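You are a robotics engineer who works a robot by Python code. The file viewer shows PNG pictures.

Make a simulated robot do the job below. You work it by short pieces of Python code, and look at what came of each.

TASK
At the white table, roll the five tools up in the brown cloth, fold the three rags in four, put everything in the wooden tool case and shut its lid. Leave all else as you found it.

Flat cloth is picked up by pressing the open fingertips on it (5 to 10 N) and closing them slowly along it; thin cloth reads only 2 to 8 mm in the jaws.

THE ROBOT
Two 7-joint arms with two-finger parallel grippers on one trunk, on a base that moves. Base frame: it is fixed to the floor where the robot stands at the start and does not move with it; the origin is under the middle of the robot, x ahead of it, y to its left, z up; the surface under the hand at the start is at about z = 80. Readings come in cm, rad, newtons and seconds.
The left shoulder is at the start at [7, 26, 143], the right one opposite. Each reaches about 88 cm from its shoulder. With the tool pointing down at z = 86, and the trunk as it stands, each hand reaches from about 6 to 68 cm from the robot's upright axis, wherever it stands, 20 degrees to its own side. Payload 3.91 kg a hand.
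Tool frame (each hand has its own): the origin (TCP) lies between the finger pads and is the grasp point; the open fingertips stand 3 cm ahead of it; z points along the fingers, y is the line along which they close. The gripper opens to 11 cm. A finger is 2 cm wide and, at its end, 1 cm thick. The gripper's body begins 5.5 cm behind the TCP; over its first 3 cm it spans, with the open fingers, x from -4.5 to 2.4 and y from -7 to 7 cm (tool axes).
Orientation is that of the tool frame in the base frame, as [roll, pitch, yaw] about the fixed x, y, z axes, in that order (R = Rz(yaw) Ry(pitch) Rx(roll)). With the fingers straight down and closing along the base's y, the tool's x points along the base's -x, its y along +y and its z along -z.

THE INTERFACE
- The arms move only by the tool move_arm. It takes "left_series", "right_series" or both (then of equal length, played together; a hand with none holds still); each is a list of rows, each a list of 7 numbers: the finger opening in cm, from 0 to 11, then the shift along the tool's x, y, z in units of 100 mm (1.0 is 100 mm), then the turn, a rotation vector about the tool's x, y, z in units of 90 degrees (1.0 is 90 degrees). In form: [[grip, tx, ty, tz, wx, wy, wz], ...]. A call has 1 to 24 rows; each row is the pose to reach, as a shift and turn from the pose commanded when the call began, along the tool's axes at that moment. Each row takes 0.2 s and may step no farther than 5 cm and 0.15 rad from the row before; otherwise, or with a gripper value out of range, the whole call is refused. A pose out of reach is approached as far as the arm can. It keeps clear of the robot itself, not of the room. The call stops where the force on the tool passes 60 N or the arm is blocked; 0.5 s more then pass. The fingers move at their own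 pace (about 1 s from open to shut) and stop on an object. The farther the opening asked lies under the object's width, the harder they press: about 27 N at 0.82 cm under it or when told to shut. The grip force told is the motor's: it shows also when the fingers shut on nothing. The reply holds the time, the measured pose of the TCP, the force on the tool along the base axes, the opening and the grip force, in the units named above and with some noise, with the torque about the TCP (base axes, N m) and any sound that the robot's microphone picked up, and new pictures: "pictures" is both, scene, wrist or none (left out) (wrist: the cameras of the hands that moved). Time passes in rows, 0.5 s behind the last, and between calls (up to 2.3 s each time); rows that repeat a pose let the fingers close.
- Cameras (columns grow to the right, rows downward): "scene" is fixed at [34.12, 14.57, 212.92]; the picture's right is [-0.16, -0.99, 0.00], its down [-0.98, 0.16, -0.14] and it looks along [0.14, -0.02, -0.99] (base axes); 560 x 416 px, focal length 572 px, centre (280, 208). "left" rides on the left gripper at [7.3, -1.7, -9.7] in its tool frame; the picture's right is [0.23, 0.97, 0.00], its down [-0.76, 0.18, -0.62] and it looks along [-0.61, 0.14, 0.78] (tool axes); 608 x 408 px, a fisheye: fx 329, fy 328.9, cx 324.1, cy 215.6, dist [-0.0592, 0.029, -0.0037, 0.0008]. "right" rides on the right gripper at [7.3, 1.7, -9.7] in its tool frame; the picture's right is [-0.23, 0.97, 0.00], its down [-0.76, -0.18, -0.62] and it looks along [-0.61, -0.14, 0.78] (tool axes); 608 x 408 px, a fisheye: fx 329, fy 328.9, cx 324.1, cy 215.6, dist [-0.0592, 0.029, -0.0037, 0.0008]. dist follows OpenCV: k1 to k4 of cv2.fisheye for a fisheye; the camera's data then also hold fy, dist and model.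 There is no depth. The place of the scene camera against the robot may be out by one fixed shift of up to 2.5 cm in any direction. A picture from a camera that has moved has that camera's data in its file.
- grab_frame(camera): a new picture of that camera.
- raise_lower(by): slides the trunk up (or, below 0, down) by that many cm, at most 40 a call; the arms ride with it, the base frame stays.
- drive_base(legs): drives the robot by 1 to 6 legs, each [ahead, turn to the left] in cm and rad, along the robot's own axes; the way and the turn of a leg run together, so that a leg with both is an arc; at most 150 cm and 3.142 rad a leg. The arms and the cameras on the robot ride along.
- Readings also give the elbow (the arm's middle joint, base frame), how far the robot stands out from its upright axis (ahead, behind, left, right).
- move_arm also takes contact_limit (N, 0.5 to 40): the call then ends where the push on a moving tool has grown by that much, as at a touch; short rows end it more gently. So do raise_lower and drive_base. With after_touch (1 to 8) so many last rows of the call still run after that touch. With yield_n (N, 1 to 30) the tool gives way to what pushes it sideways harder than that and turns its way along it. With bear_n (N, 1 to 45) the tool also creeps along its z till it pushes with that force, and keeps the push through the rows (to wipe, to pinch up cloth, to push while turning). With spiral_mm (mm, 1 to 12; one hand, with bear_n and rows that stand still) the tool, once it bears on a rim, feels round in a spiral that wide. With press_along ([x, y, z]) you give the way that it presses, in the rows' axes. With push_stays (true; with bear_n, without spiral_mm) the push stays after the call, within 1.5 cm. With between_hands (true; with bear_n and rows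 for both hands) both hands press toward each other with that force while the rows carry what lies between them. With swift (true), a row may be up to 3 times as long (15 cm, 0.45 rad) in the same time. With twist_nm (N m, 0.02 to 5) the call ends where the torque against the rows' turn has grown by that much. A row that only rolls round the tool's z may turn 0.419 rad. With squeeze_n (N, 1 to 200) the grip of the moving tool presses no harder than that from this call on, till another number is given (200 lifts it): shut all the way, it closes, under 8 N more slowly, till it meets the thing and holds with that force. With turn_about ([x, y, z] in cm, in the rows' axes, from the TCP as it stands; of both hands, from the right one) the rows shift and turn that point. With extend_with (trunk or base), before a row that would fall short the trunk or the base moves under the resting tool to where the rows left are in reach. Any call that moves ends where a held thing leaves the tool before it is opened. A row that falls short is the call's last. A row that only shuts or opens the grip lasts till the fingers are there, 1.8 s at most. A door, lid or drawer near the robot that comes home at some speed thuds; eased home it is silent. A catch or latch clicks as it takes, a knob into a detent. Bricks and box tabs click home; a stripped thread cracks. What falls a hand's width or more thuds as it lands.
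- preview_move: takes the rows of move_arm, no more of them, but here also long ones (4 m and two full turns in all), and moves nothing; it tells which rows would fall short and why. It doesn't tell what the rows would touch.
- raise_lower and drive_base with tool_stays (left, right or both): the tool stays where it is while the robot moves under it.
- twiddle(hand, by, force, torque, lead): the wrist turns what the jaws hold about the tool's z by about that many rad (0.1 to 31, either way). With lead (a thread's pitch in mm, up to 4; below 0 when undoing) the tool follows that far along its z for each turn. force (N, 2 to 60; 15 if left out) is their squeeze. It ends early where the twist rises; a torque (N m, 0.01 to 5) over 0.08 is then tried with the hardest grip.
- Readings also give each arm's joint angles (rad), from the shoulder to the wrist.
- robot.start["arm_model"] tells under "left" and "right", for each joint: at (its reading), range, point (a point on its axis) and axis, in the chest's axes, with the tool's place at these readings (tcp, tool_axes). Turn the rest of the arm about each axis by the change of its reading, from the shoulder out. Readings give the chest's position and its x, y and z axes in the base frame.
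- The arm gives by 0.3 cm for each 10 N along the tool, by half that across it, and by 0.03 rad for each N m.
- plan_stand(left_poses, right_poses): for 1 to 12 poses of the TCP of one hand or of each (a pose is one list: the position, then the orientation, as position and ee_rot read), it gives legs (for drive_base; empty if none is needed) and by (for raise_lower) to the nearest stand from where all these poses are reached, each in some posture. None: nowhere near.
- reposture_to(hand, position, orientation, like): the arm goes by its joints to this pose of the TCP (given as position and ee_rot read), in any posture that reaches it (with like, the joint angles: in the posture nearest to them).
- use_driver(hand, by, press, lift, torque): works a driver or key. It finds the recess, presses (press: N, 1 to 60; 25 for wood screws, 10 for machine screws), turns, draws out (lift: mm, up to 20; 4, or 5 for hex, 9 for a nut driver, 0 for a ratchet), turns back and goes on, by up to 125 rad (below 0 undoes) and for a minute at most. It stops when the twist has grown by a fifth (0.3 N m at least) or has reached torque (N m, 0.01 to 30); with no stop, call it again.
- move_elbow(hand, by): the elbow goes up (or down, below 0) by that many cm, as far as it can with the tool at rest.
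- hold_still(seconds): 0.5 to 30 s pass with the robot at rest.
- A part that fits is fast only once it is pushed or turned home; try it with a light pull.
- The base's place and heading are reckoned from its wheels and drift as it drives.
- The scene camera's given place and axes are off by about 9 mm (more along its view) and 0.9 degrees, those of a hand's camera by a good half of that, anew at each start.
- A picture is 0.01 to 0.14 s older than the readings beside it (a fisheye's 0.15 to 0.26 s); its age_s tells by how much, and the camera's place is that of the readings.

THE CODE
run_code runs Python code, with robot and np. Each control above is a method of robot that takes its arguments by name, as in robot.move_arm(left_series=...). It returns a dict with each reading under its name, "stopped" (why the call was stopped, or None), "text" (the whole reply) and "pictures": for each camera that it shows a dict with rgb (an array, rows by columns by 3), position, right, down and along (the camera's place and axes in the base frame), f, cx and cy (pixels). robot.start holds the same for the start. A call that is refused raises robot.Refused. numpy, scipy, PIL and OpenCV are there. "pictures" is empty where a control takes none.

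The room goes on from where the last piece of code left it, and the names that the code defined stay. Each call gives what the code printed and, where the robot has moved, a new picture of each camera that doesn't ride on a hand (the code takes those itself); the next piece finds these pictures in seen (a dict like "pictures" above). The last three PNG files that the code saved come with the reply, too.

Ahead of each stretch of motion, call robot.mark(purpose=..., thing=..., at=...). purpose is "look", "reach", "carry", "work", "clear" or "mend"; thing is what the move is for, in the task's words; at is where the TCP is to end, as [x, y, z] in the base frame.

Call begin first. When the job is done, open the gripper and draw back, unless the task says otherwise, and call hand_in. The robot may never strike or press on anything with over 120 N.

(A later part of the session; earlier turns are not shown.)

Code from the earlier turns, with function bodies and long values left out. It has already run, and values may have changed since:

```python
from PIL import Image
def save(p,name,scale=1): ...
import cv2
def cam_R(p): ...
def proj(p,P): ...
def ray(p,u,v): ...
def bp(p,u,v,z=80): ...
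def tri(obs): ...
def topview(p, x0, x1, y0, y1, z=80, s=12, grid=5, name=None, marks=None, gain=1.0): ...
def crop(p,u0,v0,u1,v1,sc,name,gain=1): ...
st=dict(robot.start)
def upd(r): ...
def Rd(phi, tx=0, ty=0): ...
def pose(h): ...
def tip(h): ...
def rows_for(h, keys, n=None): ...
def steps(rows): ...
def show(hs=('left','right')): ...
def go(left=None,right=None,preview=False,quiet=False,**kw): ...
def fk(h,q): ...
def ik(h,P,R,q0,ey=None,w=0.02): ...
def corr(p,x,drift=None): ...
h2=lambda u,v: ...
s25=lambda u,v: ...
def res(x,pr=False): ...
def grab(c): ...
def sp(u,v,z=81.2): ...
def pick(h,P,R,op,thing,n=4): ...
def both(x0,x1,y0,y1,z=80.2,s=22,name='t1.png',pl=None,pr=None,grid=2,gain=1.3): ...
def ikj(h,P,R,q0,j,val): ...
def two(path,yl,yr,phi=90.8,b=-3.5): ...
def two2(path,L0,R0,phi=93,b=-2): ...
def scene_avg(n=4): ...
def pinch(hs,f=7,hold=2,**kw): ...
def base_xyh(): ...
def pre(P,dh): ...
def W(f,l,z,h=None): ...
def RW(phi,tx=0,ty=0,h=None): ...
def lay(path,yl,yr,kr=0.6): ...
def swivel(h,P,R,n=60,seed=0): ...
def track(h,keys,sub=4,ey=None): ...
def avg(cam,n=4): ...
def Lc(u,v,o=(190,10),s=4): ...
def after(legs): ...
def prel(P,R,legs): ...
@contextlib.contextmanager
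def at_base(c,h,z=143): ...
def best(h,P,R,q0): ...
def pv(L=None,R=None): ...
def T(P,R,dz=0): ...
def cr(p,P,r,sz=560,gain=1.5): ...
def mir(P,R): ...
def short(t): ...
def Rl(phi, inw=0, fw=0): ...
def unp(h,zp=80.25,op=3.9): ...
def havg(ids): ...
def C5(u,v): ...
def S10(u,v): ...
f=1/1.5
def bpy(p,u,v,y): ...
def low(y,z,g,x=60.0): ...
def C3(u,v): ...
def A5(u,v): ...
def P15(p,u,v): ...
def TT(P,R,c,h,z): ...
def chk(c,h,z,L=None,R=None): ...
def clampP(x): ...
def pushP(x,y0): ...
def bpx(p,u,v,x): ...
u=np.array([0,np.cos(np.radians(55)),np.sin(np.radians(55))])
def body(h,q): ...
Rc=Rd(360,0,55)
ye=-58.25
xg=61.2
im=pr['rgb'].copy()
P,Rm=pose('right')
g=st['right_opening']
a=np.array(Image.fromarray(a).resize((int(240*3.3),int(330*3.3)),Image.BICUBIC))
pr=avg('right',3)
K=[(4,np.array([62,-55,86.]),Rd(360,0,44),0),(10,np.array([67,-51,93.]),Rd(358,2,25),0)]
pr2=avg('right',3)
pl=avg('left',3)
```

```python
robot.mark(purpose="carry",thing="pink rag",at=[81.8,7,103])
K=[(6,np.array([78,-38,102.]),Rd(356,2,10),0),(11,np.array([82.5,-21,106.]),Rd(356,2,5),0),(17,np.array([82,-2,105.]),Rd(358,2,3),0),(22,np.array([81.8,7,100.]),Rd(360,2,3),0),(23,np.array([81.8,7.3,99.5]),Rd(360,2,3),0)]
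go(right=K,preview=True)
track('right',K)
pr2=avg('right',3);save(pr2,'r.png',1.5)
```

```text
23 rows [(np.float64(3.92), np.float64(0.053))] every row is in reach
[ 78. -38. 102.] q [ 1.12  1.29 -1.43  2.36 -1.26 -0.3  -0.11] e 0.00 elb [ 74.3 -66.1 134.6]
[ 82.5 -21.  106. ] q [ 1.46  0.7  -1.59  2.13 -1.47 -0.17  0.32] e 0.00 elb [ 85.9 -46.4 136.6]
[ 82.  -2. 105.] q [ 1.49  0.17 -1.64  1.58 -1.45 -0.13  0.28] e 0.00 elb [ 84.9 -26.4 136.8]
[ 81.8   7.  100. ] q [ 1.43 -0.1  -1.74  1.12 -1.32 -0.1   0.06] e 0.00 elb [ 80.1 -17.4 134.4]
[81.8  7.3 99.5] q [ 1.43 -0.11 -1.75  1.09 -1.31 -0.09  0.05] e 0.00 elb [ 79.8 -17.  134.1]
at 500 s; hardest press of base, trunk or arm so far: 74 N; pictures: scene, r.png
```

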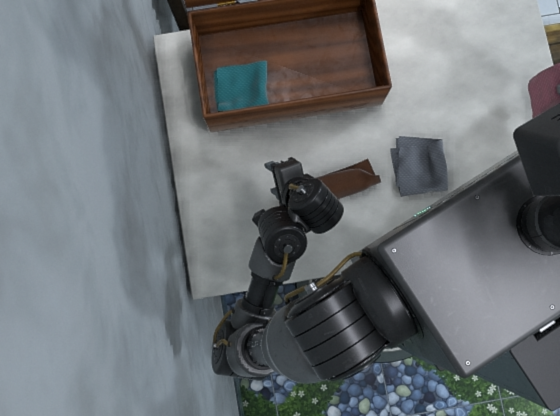

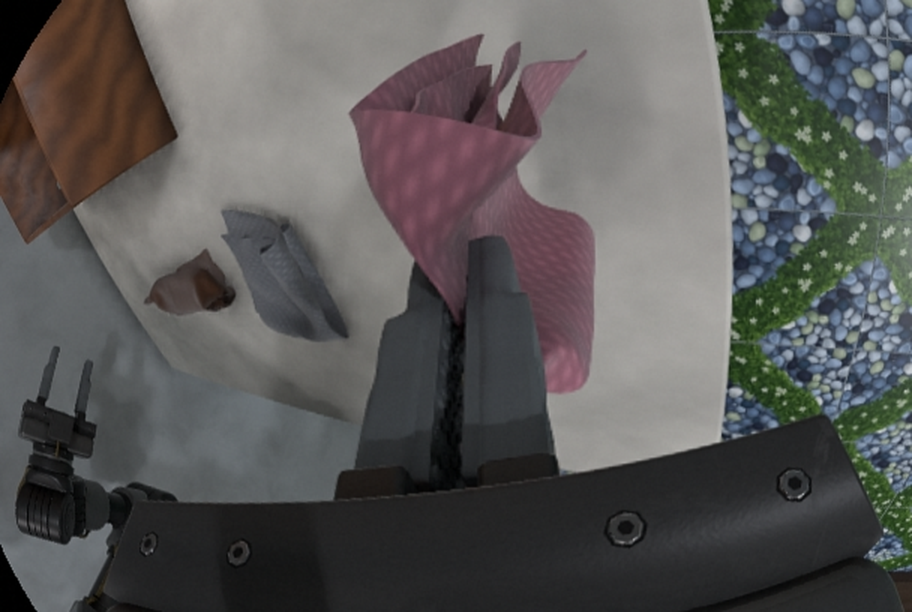

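```python
go(right=K)
pr2=avg('right',3);save(pr2,'r.png',1.5)
p=scene_avg(4);crop(p,170,0,410,140,4.5,'s.png',1.3)
```

```text
t 504.9 23 rows; stopped: None ["right joints allow a turn about the tool's z of: [2.967, -3.491]", 'hardest press of base, trunk or arm so far: 74 N', 'stops so far: 1'] wall 26s
right tip [81.95  7.3  99.28] F [-0.1, 0.3, 0.0] open 0.38 grip 25.9 q [ 1.52 -0.14 -1.96  1.14 -1.16  0.07  0.15] elb [79.6, -16.2, 137.0]
at 505 s; hardest press of base, trunk or arm so far: 74 N; pictures: scene, r.png, s.png
```

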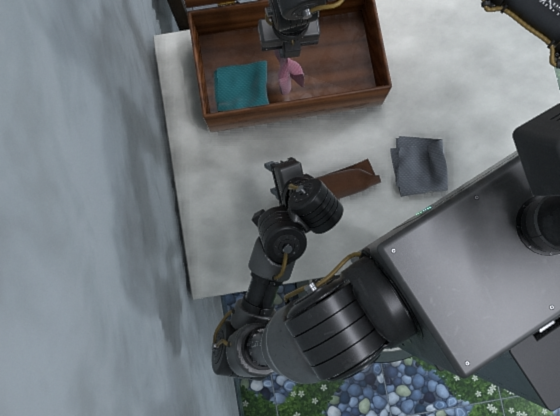

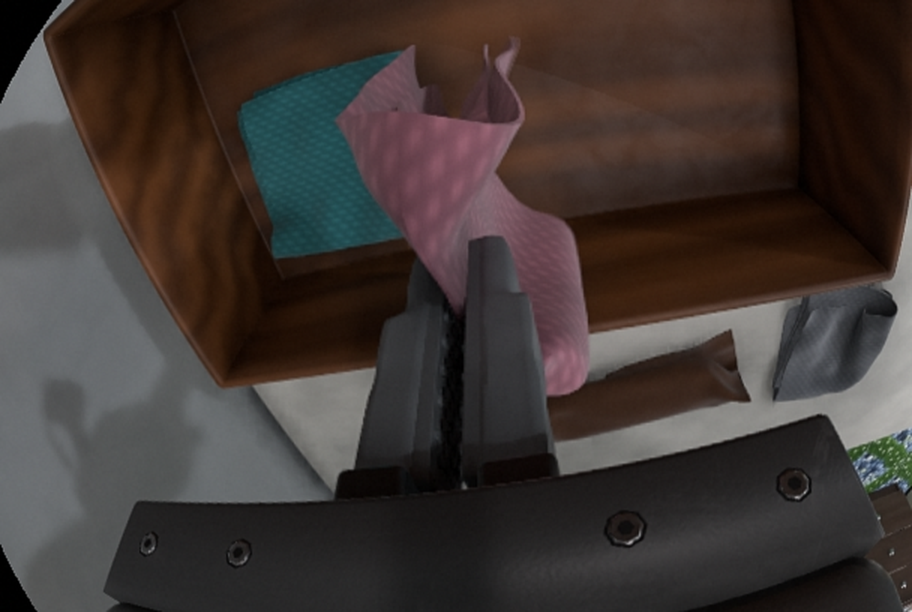

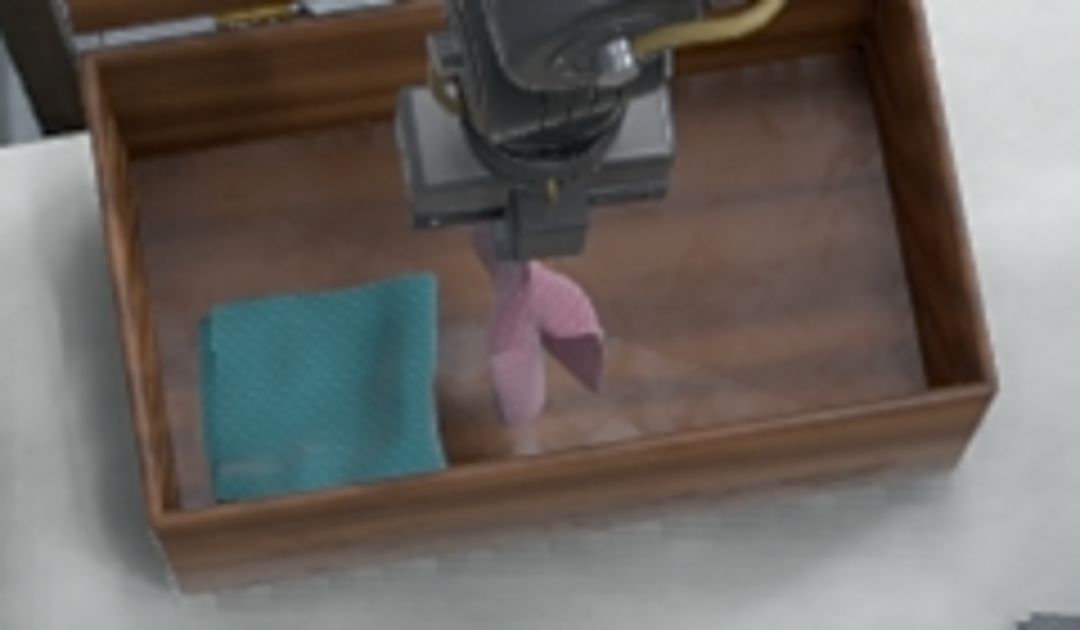

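```python
def S(a,b): return (p,170+a/4.5,b/4.5)
def Wr(a,b): return (pr2,a*f,b*f)
print(tri([S(598,392),Wr(572,224)]))
print(tri([S(603,335),Wr(580,388)]))
for nm,(a,b) in {'far corner R':(517,38),'far corner R inner':(486,44),'far corner L':(412,46),'far kink L':(337,120),'far kink R':(522,120)}.items():
    print(nm,[np.round(bp(pr2,a*f,b*f,z),1) for z in (87,89,91,97,100)])
for nm,(a,b) in {'L near bottom':(510,425),'L near kink':(492,362)}.items():
    print(nm,[np.round(bp(p,170+a/4.5,b/4.5,z),1) for z in (87,89,91,94,97)])
for nm,(a,b) in {'teal far right':(436,273),'teal near right':(444,466),'teal far left':(205,315)}.items():
    print(nm,np.round(bp(p,170+a/4.5,b/4.5,81.6),1))
crop(pr2,200,0,420,280,4,'c.png',1.5)
```

```text
(array([77.61,  3.63, 88.68]), [np.float64(0.04), np.float64(0.04)])
(array([76.57,  4.29, 99.15]), [np.float64(0.36), np.float64(0.36)])
far corner R [array([87.2,  4.4, 87. ]), array([87.4,  4.5, 89. ]), array([87.5,  4.5, 91. ]), array([87.9,  4.6, 97. ]), array([ 88. ,   4.7, 100. ])]
far corner R inner [array([87.2,  5.9, 87. ]), array([87.4,  5.8, 89. ]), array([87.5,  5.8, 91. ]), array([87.9,  5.5, 97. ]), array([ 88. ,   5.4, 100. ])]
far corner L [array([88. ,  9.4, 87. ]), array([88.1,  9. , 89. ]), array([88.1,  8.6, 91. ]), array([88.3,  7.5, 97. ]), array([ 88.4,   7. , 100. ])]
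far kink L [array([85.4, 14.2, 87. ]), array([85.6, 13.4, 89. ]), array([85.9, 12.6, 91. ]), array([86.8, 10.3, 97. ]), array([ 87.2,   9.2, 100. ])]
far kink R [array([83. ,  5.1, 87. ]), array([83.5,  5. , 89. ]), array([84.,  5., 91.]), array([85.4,  5. , 97. ]), array([ 86.1,   5. , 100. ])]
L near bottom [array([77.2,  8.2, 87. ]), array([76.5,  8.3, 89. ]), array([75.8,  8.4, 91. ]), array([74.8,  8.6, 94. ]), array([73.7,  8.7, 97. ])]
L near kink [array([80.6,  8.6, 87. ]), array([79.9,  8.7, 89. ]), array([79.1,  8.8, 91. ]), array([78. ,  8.9, 94. ]), array([76.9,  9.1, 97. ])]
teal far right [88.  10.6 81.6]
teal near right [77.4 11.7 81.6]
teal far left [87.6 23.1 81.6]
at 505 s; hardest press of base, trunk or arm so far: 74 N; pictures: c.png
```

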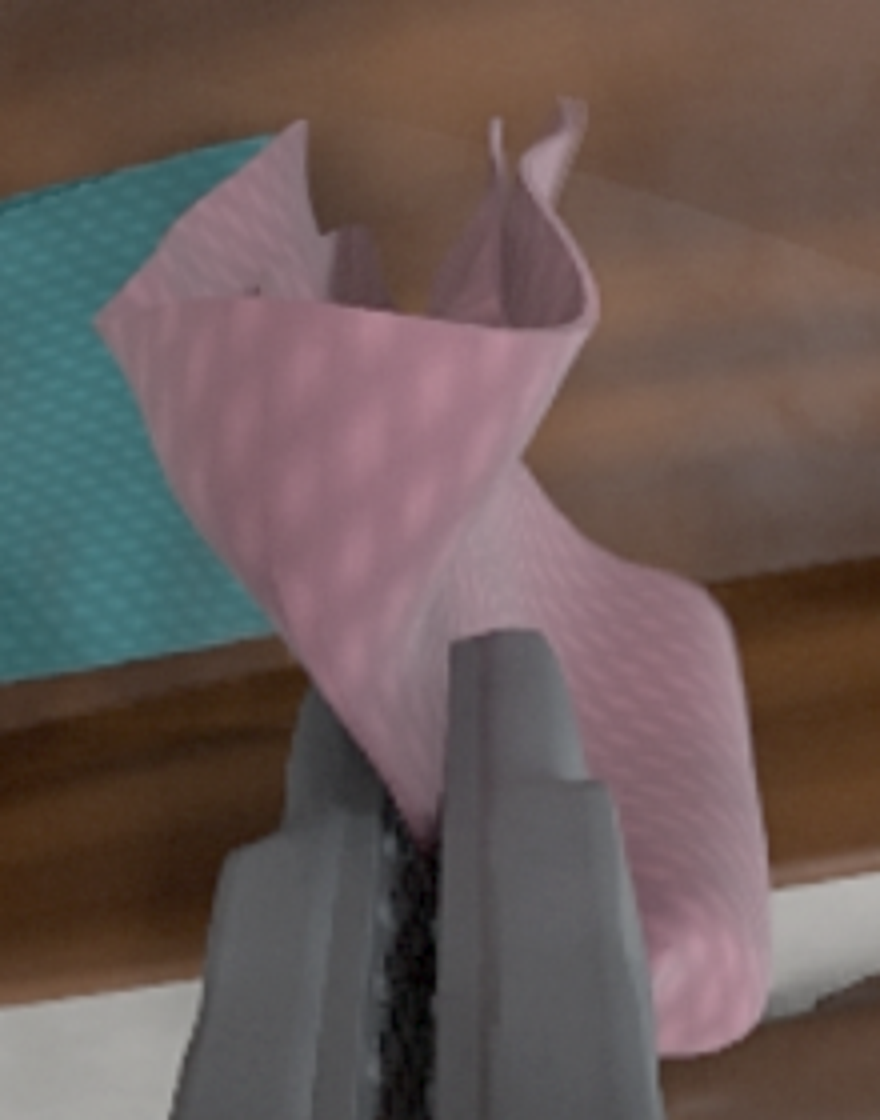

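```python
robot.mark(purpose="carry",thing="pink rag",at=[81.5,-1.5,85.6])
xg=81.5
K=[(5,np.array([xg,12.8,94.5]),Rd(360,0,6),0),(7,np.array([xg,12.9,93.0]),Rd(360,0,7),0),(9,np.array([xg,12.1,91.7]),Rd(360,0,8),0),(11,np.array([xg,10.4,91.1]),Rd(360,0,10),0),(14,np.array([xg,7.8,90.2]),Rd(360,0,14),0),(17,np.array([xg,4.8,88.4]),Rd(360,0,19),0),(20,np.array([xg,1.9,85.6]),Rd(360,0,23),0),(23,np.array([xg,-0.3,82.9]),Rd(360,0,25),0)]
r=go(right=K,preview=True)
track('right',K)
```

```text
23 rows [(np.float64(1.78), np.float64(0.031))] every row is in reach
[81.5 12.8 94.5] q [ 1.4  -0.32 -2.06  0.74 -1.04  0.2   0.  ] e 0.00 elb [ 74.6 -11.4 132.6]
[81.5 12.9 93. ] q [ 1.37 -0.32 -2.08  0.72 -1.01  0.19 -0.01] e 0.00 elb [ 74.4 -11.5 131.5]
[81.5 12.1 91.7] q [ 1.35 -0.28 -2.06  0.78 -0.97  0.14  0.  ] e 0.00 elb [ 75.4 -12.7 130.8]
[81.5 10.4 91.1] q [ 1.35 -0.18 -2.03  0.94 -0.93  0.05  0.03] e 0.00 elb [ 77.8 -15.6 130.6]
[81.5  7.8 90.2] q [ 1.33 -0.04 -2.01  1.15 -0.84 -0.06  0.05] e 0.00 elb [ 80.7 -20.  130. ]
[81.5  4.8 88.4] q [ 1.29  0.1  -2.01  1.3  -0.71 -0.16  0.01] e 0.00 elb [ 82.5 -25.  128.4]
[81.5  1.9 85.6] q [ 1.23  0.2  -2.04  1.36 -0.57 -0.21 -0.08] e 0.00 elb [ 83.  -29.  126.1]
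[81.5 -0.3 82.9] q [ 1.17  0.26 -2.07  1.35 -0.46 -0.21 -0.16] e 0.00 elb [ 82.7 -31.3 124.2]
at 505 s; hardest press of base, trunk or arm so far: 74 N; pictures: scene
```

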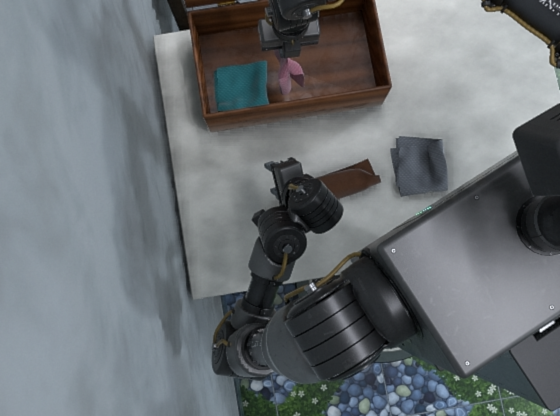

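```python
go(right=K[:6])
pr2=avg('right',3);save(pr2,'r.png',1.5)
p=scene_avg(4);crop(p,170,0,410,140,4.5,'s.png',1.3)
```

```text
t 509.2 17 rows; stopped: None ["right joints allow a turn about the tool's z of: [4.363, -3.316]", 'hardest press of base, trunk or arm so far: 74 N', 'stops so far: 1'] wall 25s
right tip [81.42  4.78 88.46] F [-0.1, 0.5, 0.1] open 0.38 grip 26.6 q [ 1.29  0.11 -2.    1.3  -0.72 -0.17  0.01] elb [82.5, -25.1, 128.3]
at 509 s; hardest press of base, trunk or arm so far: 74 N; pictures: scene, r.png, s.png
```

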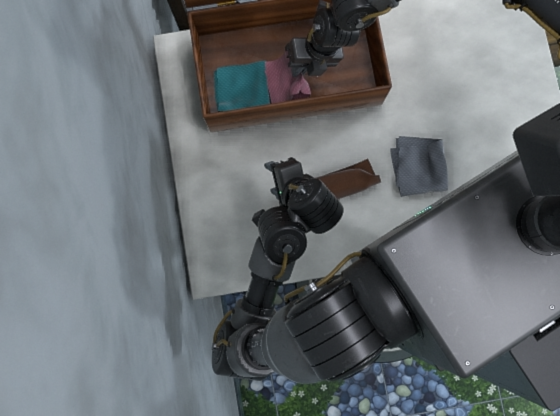

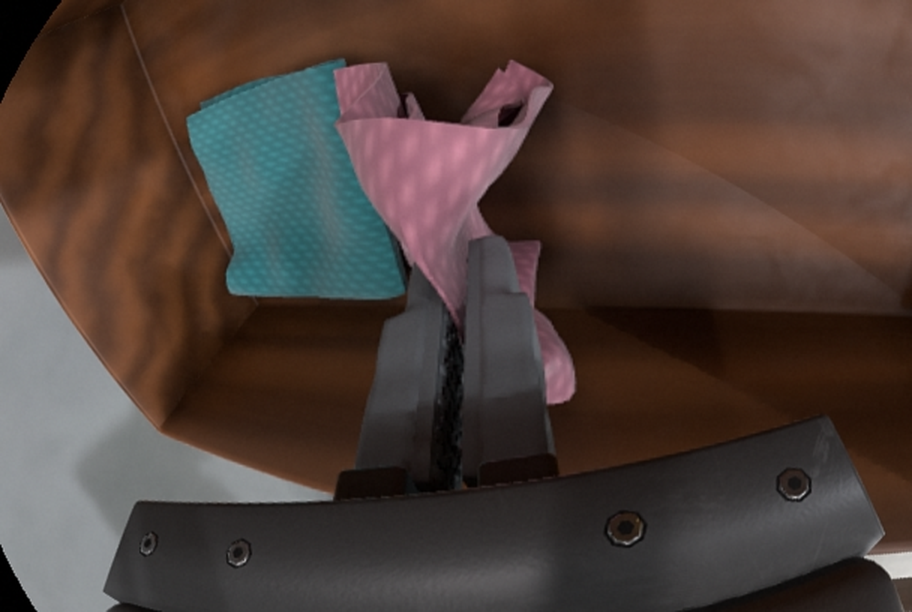

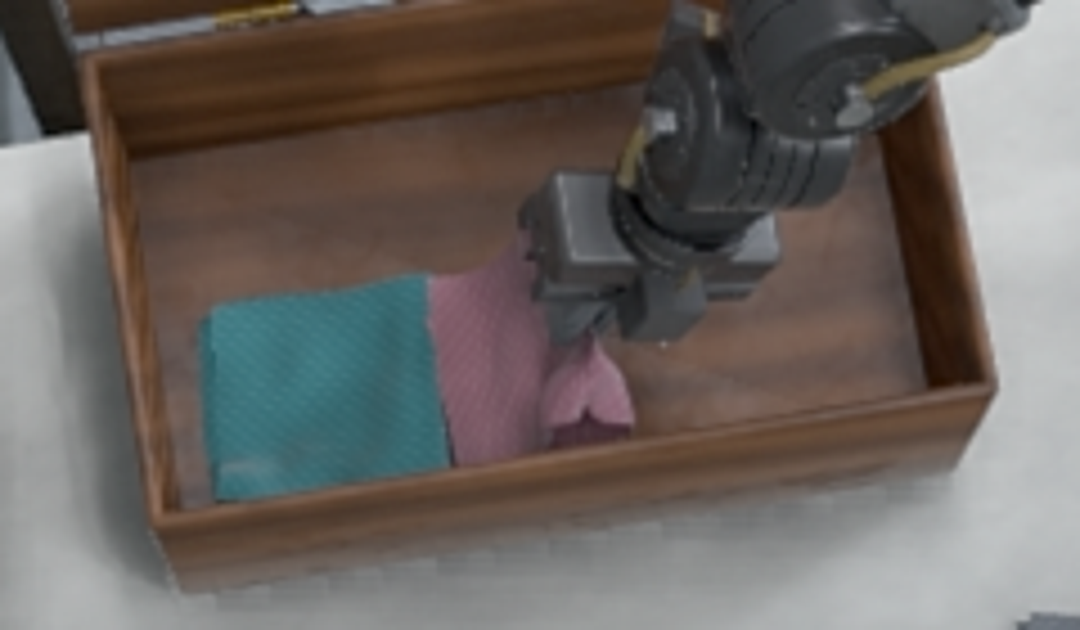

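```python
print(pr2['position'])
for nm,(a,b) in {'far corner R':(513,61),'far corner R2':(497,69),'far kink':(552,86),'near corner R':(540,242),'L far corner':(336,70),'L far 2':(387,63),'near shoulder':(565,402)}.items():
    print(nm,[np.round(bp(pr2,a*f,b*f,z),1) for z in (81,82,84,86,88)])
a=pr2['rgb'];crop(pr2,200,20,420,290,4.2,'c.png',1.1)
```

```text
[88.59 -0.79 98.98]
far corner R [array([85.9,  4.5, 81. ]), array([86. ,  4.2, 82. ]), array([86.3,  3.6, 84. ]), array([86.6,  3. , 86. ]), array([86.9,  2.4, 88. ])]
far corner R2 [array([85.7,  5.2, 81. ]), array([85.8,  4.8, 82. ]), array([86.1,  4.2, 84. ]), array([86.5,  3.5, 86. ]), array([86.8,  2.8, 88. ])]
far kink [array([84.7,  3.2, 81. ]), array([84.9,  3. , 82. ]), array([85.3,  2.5, 84. ]), array([85.8,  2.1, 86. ]), array([86.2,  1.6, 88. ])]
near corner R [array([77.8,  4.9, 81. ]), array([78.4,  4.6, 82. ]), array([79.6,  4. , 84. ]), array([80.8,  3.3, 86. ]), array([82. ,  2.7, 88. ])]
L far corner [array([87.2, 12.2, 81. ]), array([87.3, 11.5, 82. ]), array([87.4, 10. , 84. ]), array([87.6,  8.6, 86. ]), array([87.7,  7.1, 88. ])]
L far 2 [array([86.9,  9.6, 81. ]), array([87. ,  9.1, 82. ]), array([87.1,  7.9, 84. ]), array([87.3,  6.7, 86. ]), array([87.5,  5.6, 88. ])]
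near shoulder [array([67.1,  5.1, 81. ]), array([68.3,  4.8, 82. ]), array([70.7,  4.1, 84. ]), array([73.1,  3.5, 86. ]), array([75.5,  2.8, 88. ])]
at 509 s; hardest press of base, trunk or arm so far: 74 N; pictures: c.png
```

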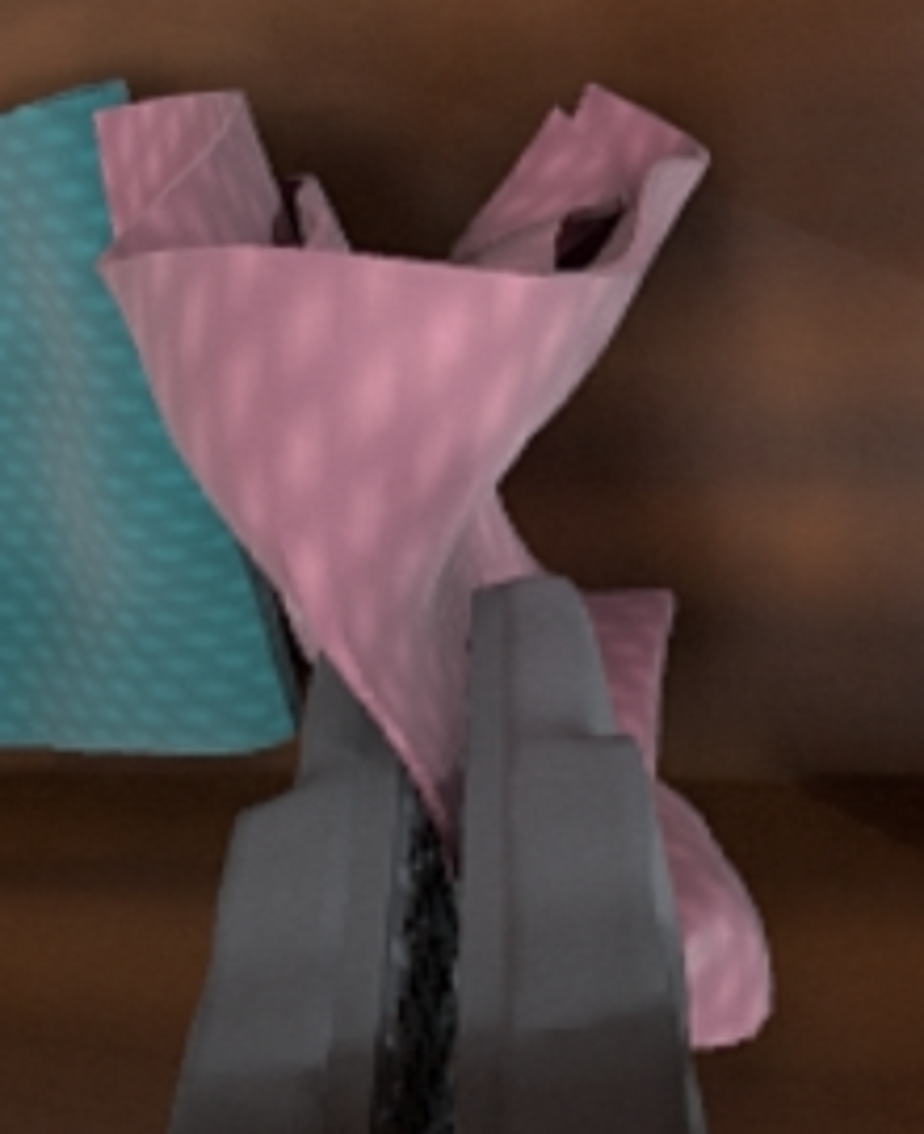

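```python
print(tri([S(633,420),Wr(565,402)]))
K=[(3,np.array([xg,4.9,91.3]),Rd(360,0,27),0),(7,np.array([xg,4.7,92.3]),Rd(360,0,44),0),(11,np.array([xg,4.2,91.3]),Rd(360,0,56),0)]
r=go(right=K,preview=True)
K2=[(3,np.array([xg,2.8,88.0]),Rd(360,0,53),0),(6,np.array([xg,1.6,85.6]),Rd(360,0,41),0),(9,np.array([xg,0.3,83.8]),Rd(360,0,30),0),(11,np.array([xg,-0.3,82.9]),Rd(360,0,25),0)]
track('right',K+K2)
```

```text
(array([76.02,  2.4 , 88.5 ]), [np.float64(0.25), np.float64(0.25)])
11 rows [(np.float64(1.1), np.float64(0.08))] every row is in reach
[81.5  4.9 91.3] q [ 1.3   0.22 -1.97  1.46 -0.6  -0.22 -0.03] e 0.00 elb [ 84.  -29.1 128.9]
[81.5  4.7 92.3] q [ 1.19  0.39 -1.95  1.56 -0.24 -0.23 -0.26] e 0.00 elb [ 83.9 -36.1 125.5]
[81.5  4.2 91.3] q [ 1.05  0.46 -1.94  1.51  0.04 -0.11 -0.44] e 0.00 elb [ 82.1 -39.4 121.6]
[81.5  2.8 88. ] q [ 1.02  0.44 -1.97  1.45  0.03 -0.09 -0.45] e 0.00 elb [ 81.5 -39.1 120.6]
[81.5  1.6 85.6] q [ 1.09  0.39 -2.    1.43 -0.18 -0.18 -0.34] e 0.00 elb [ 82.4 -36.5 122.2]
[81.5  0.3 83.8] q [ 1.14  0.31 -2.02  1.39 -0.39 -0.22 -0.23] e 0.00 elb [ 82.7 -33.4 123.5]
[81.5 -0.3 82.9] q [ 1.16  0.27 -2.03  1.35 -0.48 -0.22 -0.18] e 0.00 elb [ 82.6 -31.7 123.8]
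at 509 s; hardest press of base, trunk or arm so far: 74 N; pictures: scene
```

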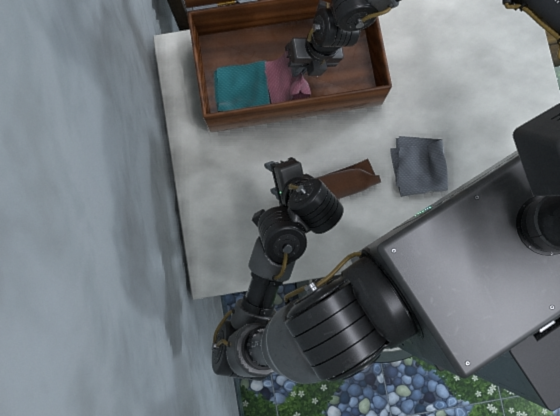

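```python
robot.mark(purpose="mend",thing="pink rag",at=[81.5,1.7,93.0])
go(right=K)
pr2=avg('right',3);save(pr2,'r.png',1.5)
p=scene_avg(4);crop(p,170,0,410,140,4.5,'s.png',1.3)
```

```text
t 511.7 11 rows; stopped: None ["right joints allow a turn about the tool's z of: [4.538, -2.793]", 'hardest press of base, trunk or arm so far: 74 N', 'stops so far: 1'] wall 13s
right tip [81.52  4.19 91.26] F [-0.9, 0.7, -0.6] open 0.38 grip 26.1 q [ 1.05  0.46 -1.95  1.51  0.05 -0.11 -0.44] elb [82.2, -39.4, 121.6]
at 512 s; hardest press of base, trunk or arm so far: 74 N; pictures: scene, r.png, s.png
```

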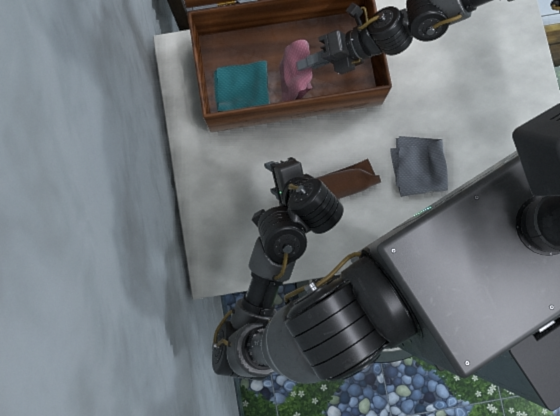

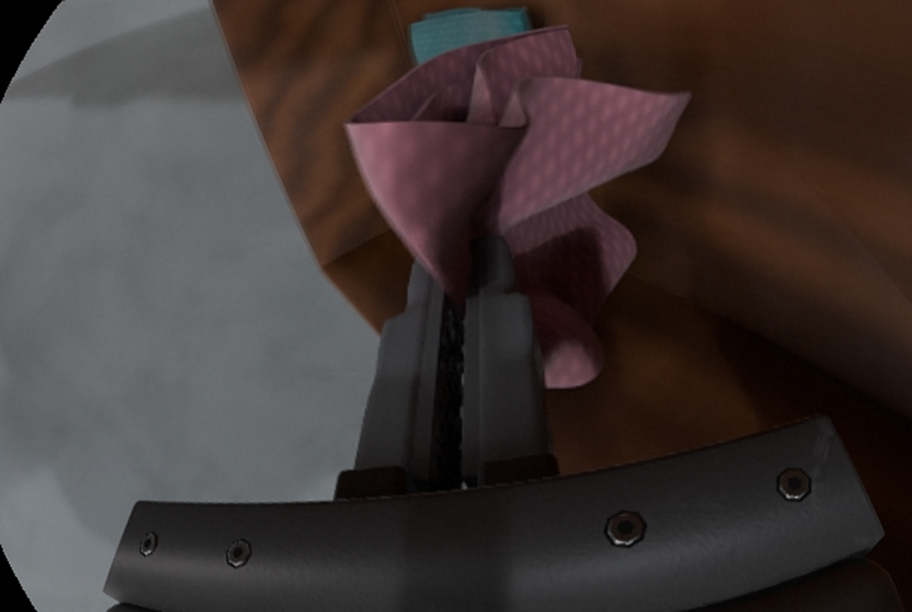

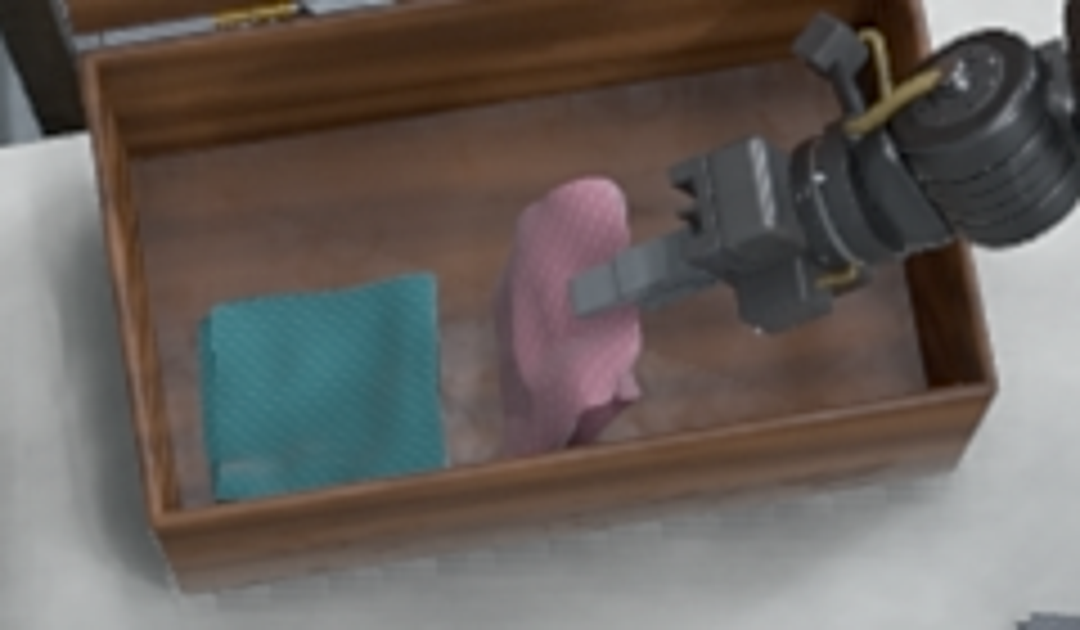

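```python
print(pr2['position'])
for nm,(a,b) in {'R far corner':(690,93),'R kink':(655,160),'R near':(636,250),'R near2':(590,195),'R far kink':(522,78),'L far corner':(567,27),'inner':(580,62),'near shoulder':(595,375)}.items():
    print(nm,[np.round(bp(pr2,a*f,b*f,z),1) for z in (81,82,84,86,88)])
for nm,(a,b) in {'L near':(500,455),'L mid':(498,300),'R nearkink':(638,392),'far top':(600,180),'near top':(580,410)}.items():
    print(nm,[np.round(bp(p,170+a/4.5,b/4.5,z),1) for z in (81,83,86,89,92)])
crop(pr2,210,0,480,280,3.8,'c.png',1.5)
```

```text
[88.71 -6.57 96.29]
R far corner [array([84.2,  3.6, 81. ]), array([84.5,  2.9, 82. ]), array([85.1,  1.6, 84. ]), array([85.7,  0.3, 86. ]), array([86.3, -1.1, 88. ])]
R kink [array([81. ,  5.6, 81. ]), array([81.5,  4.8, 82. ]), array([82.5,  3.2, 84. ]), array([83.5,  1.6, 86. ]), array([84.5,  0. , 88. ])]
R near [array([75.9,  7.1, 81. ]), array([76.7,  6.3, 82. ]), array([78.4,  4.5, 84. ]), array([80.1,  2.7, 86. ]), array([81.8,  0.9, 88. ])]
R near2 [array([78.1, 10. , 81. ]), array([78.8,  8.9, 82. ]), array([80.2,  6.7, 84. ]), array([81.6,  4.6, 86. ]), array([83. ,  2.4, 88. ])]
R far kink [array([84. , 13.6, 81. ]), array([84.3, 12.3, 82. ]), array([85. ,  9.7, 84. ]), array([85.6,  7. , 86. ]), array([86.2,  4.4, 88. ])]
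L far corner [array([86.7,  9.6, 81. ]), array([86.8,  8.6, 82. ]), array([87.1,  6.5, 84. ]), array([87.4,  4.3, 86. ]), array([87.6,  2.2, 88. ])]
inner [array([85. ,  9.2, 81. ]), array([85.3,  8.2, 82. ]), array([85.7,  6.1, 84. ]), array([86.2,  4.1, 86. ]), array([86.7,  2. , 88. ])]
near shoulder [array([64.3, 11.3, 81. ]), array([65.9, 10.2, 82. ]), array([69.1,  7.8, 84. ]), array([72.3,  5.5, 86. ]), array([75.5,  3.1, 88. ])]
L near [array([77.7,  8.7, 81. ]), array([77. ,  8.8, 83. ]), array([76. ,  8.9, 86. ]), array([75.,  9., 89.]), array([74. ,  9.2, 92. ])]
L mid [array([86.2,  7.5, 81. ]), array([85.4,  7.6, 83. ]), array([84.2,  7.7, 86. ]), array([83. ,  7.9, 89. ]), array([81.8,  8.1, 92. ])]
R nearkink [array([80. ,  0.9, 81. ]), array([79.3,  1.1, 83. ]), array([78.2,  1.4, 86. ]), array([77.2,  1.7, 89. ]), array([76.1,  2. , 92. ])]
far top [array([92.,  1., 81.]), array([91.2,  1.2, 83. ]), array([89.8,  1.5, 86. ]), array([88.5,  1.8, 89. ]), array([87.2,  2.1, 92. ])]
near top [array([79.5,  4.1, 81. ]), array([78.8,  4.3, 83. ]), array([77.8,  4.5, 86. ]), array([76.7,  4.7, 89. ]), array([75.7,  5. , 92. ])]
at 512 s; hardest press of base, trunk or arm so far: 74 N; pictures: c.png
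```

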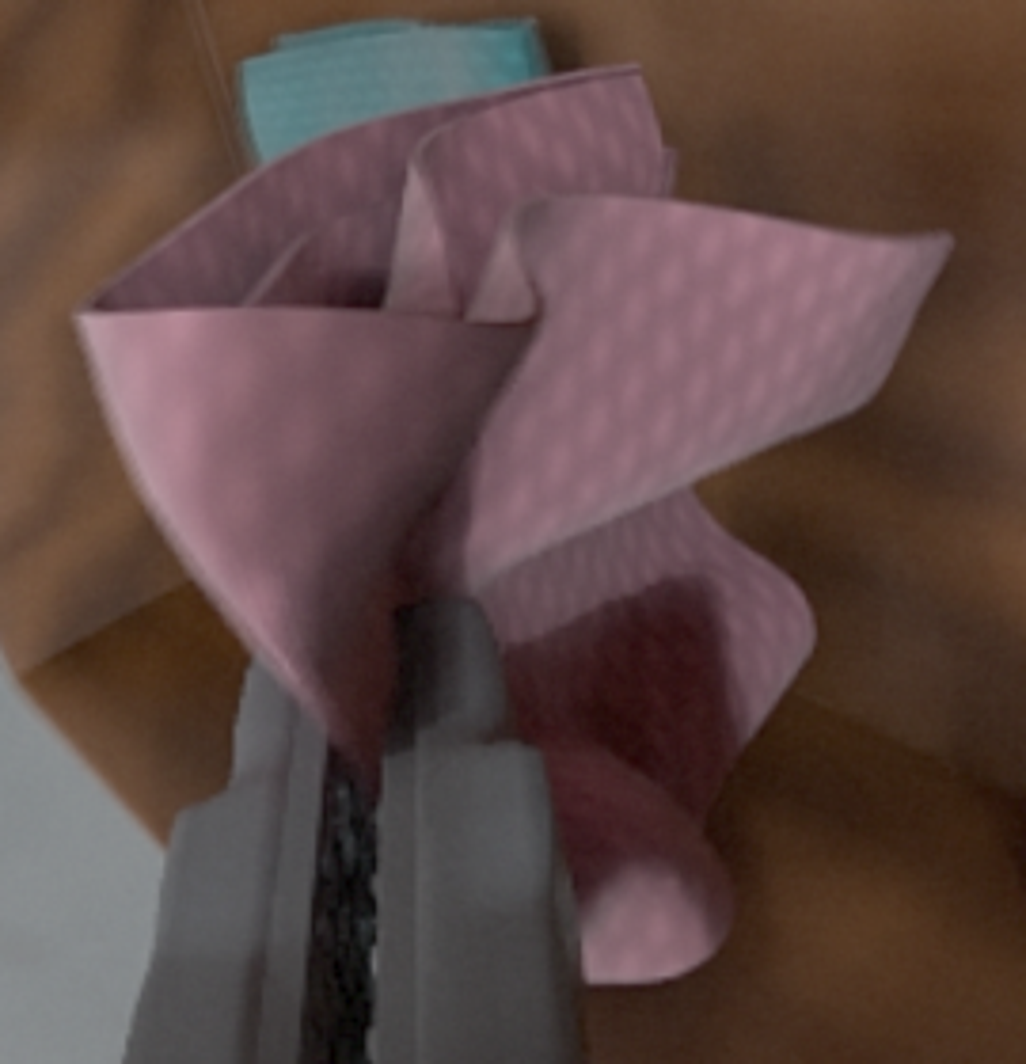

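```python
R56=Rd(360,0,56)
K=[(2,np.array([xg,5.5,92.9]),R56,0),(6,np.array([xg,10.4,93.0]),R56,0),(8,np.array([xg,10.7,92.0]),R56,0),(10,np.array([xg,9.6,90.7]),R56,0),(13,np.array([xg,7.0,89.5]),R56,0),(16,np.array([xg,4.2,87.8]),Rd(360,0,55),0)]
robot.mark(purpose="carry",thing="pink rag",at=[81.5,-1.5,85.6])
r=go(right=K,preview=True)
if 'every row' in r['text']:
    go(right=K)
    pr2=avg('right',3);save(pr2,'r.png',1.5)
    p=scene_avg(4);crop(p,170,0,410,140,4.5,'s.png',1.3)
    crop(pr2,210,0,480,280,3.8,'c.png',1.5)
```

```text
16 rows [(np.float64(1.56), np.float64(0.008))] every row is in reach
t 515.9 16 rows; stopped: None ["right joints allow a turn about the tool's z of: [4.712, -2.793]", 'hardest press of base, trunk or arm so far: 74 N', 'stops so far: 1'] wall 26s
right tip [81.56  4.26 87.78] F [-0.7, 0.8, -0.5] open 0.38 grip 26.2 q [ 1.01  0.41 -1.97  1.4   0.07 -0.06 -0.45] elb [81.2, -38.0, 119.9]
at 516 s; hardest press of base, trunk or arm so far: 74 N; pictures: scene, r.png, s.png, c.png
```

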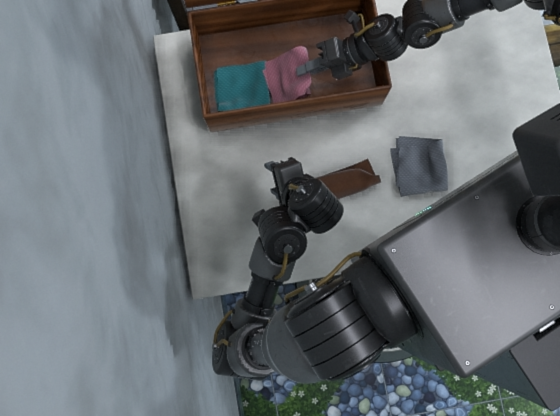

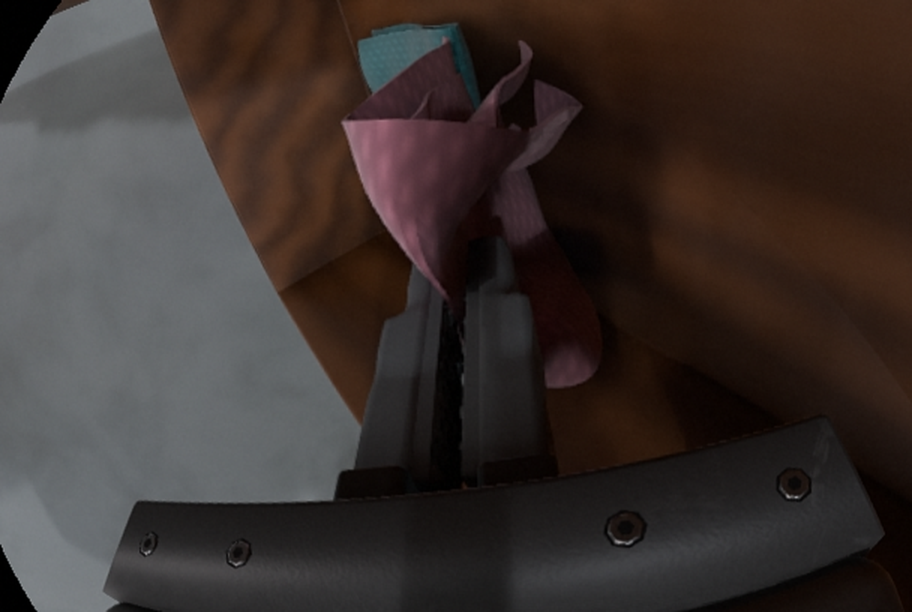

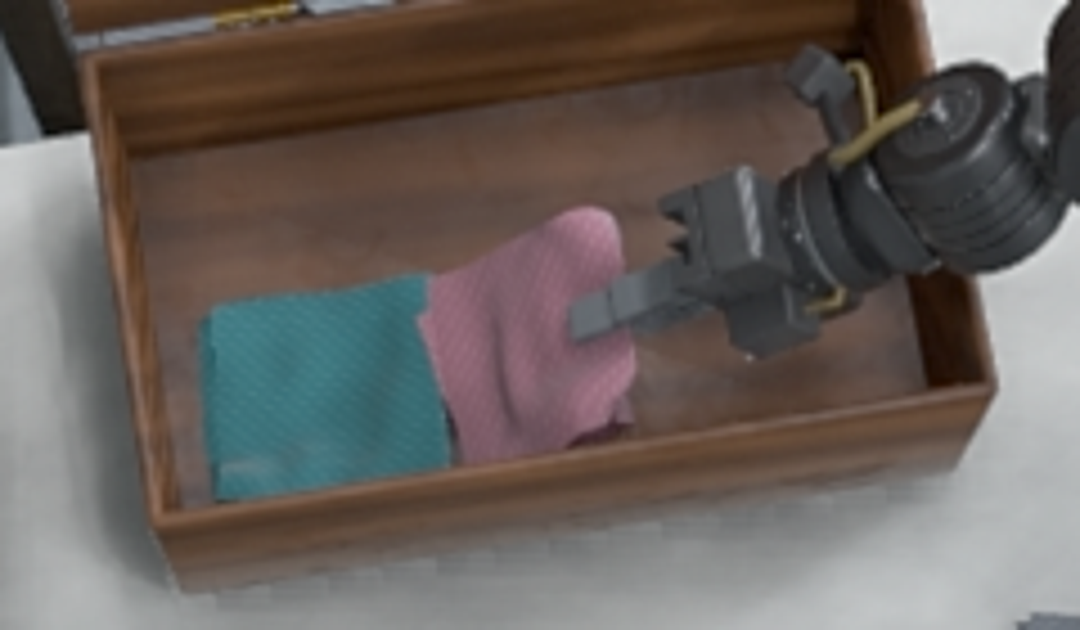

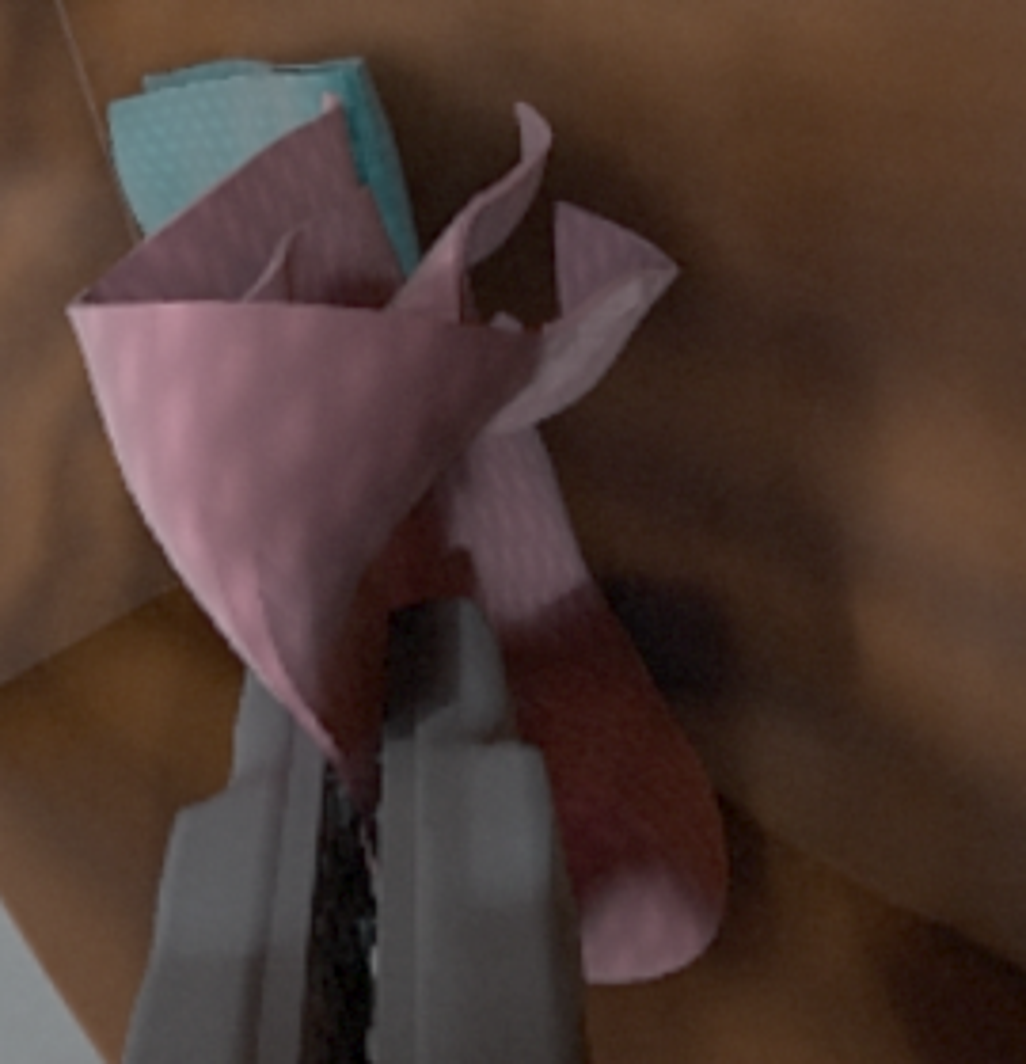

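```python
print(pr2['position'])
for nm,(a,b) in {'R far corner':(535,80),'R kink':(582,106),'2nd corner':(520,42),'near edge1':(527,170),'near edge2':(548,228),'near edge3':(598,322)}.items():
    print(nm,[np.round(bp(pr2,a*f,b*f,z),1) for z in (81,82,84,86)])
```

```text
[88.75 -6.39 93.02]
R far corner [array([85.1,  8. , 81. ]), array([85.4,  6.8, 82. ]), array([86. ,  4.4, 84. ]), array([86.6,  2. , 86. ])]
R kink [array([84.2,  5.8, 81. ]), array([84.6,  4.7, 82. ]), array([85.4,  2.7, 84. ]), array([86.1,  0.7, 86. ])]
2nd corner [array([86.7,  8.4, 81. ]), array([86.8,  7.2, 82. ]), array([87.2,  4.7, 84. ]), array([87.5,  2.3, 86. ])]
near edge1 [array([80.9,  9.7, 81. ]), array([81.5,  8.4, 82. ]), array([82.8,  5.7, 84. ]), array([84.2,  3. , 86. ])]
near edge2 [array([78.1,  9. , 81. ]), array([79. ,  7.8, 82. ]), array([80.8,  5.2, 84. ]), array([82.6,  2.6, 86. ])]
near edge3 [array([73.9,  6.5, 81. ]), array([75.2,  5.4, 82. ]), array([77.6,  3.3, 84. ]), array([80.1,  1.1, 86. ])]
at 516 s; hardest press of base, trunk or arm so far: 74 N; pictures: none, as the robot has not moved
```

```python
K=[(3,np.array([xg,2.5,86.6]),Rd(360,0,49),0),(6,np.array([xg,1.2,85.2]),Rd(360,0,39),0),(9,np.array([xg,0.0,83.8]),Rd(360,0,30),0),(11,np.array([xg,-0.7,82.9]),Rd(360,0,25),0)]
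go(right=K)
pr2=avg('right',3);save(pr2,'r.png',1.5)
p=scene_avg(4);crop(p,170,0,410,140,4.5,'s.png',1.3)
```

```text
t 518.6 11 rows; stopped: None ["right joints allow a turn about the tool's z of: [4.712, -3.142]", 'hardest press of base, trunk or arm so far: 74 N', 'stops so far: 1'] wall 15s
right tip [81.47 -0.7  82.91] F [-0.6, 0.2, 0.1] open 0.38 grip 26.3 q [ 1.15  0.28 -2.03  1.37 -0.48 -0.23 -0.19] elb [82.7, -32.2, 123.7]
at 519 s; hardest press of base, trunk or arm so far: 74 N; pictures: scene, r.png, s.png
```

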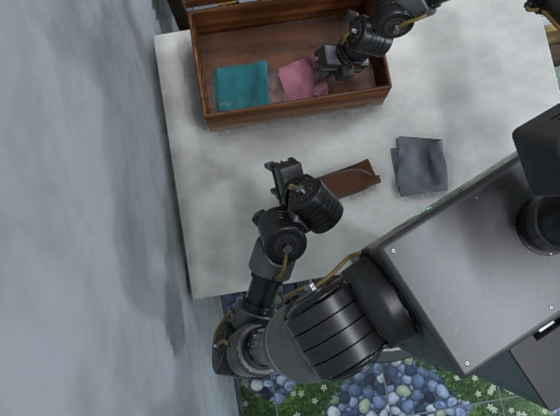

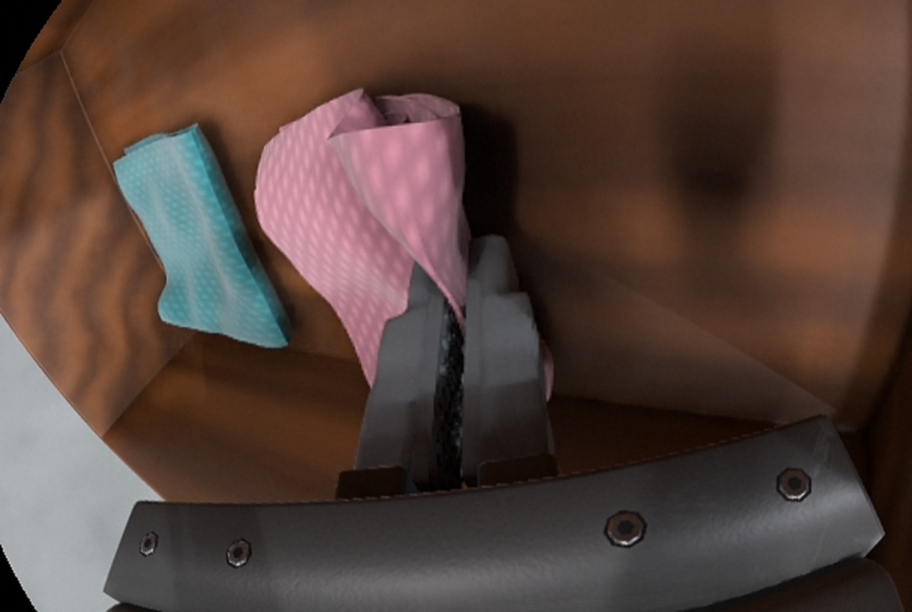

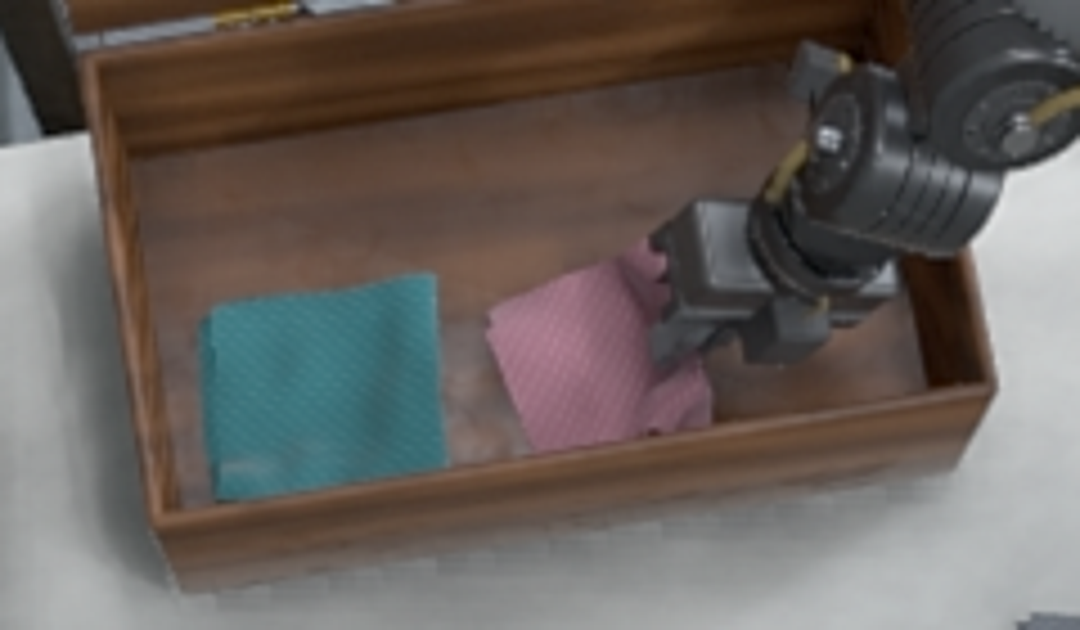

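```python
robot.mark(purpose="clear",thing="pink rag",at=[81.5,-4.9,86.3])
K=[(3,np.array([xg,-0.7,82.9]),Rd(360,0,25),1.9),(4,np.array([xg,-0.8,82.9]),Rd(360,0,25),1.9),(7,np.array([xg,-2.6,83.0]),Rd(360,0,20),1.9),(11,np.array([xg,-4.9,83.3]),Rd(360,0,9),1.9)]
go(right=K)
pr2=avg('right',3);save(pr2,'r.png',1.5)
p=scene_avg(4);crop(p,170,0,410,140,4.5,'s.png',1.3)
```

```text
t 521.5 11 rows; stopped: None ["right joints allow a turn about the tool's z of: [4.712, -3.316]", 'hardest press of base, trunk or arm so far: 74 N', 'stops so far: 1'] wall 9s
right tip [81.54 -4.9  83.3 ] F [-0.2, 0.0, 0.2] open 1.95 grip 0.1 q [ 1.23  0.19 -2.07  1.34 -0.79 -0.21 -0.02] elb [82.9, -28.5, 126.3]
at 522 s; hardest press of base, trunk or arm so far: 74 N; pictures: scene, r.png, s.png
```

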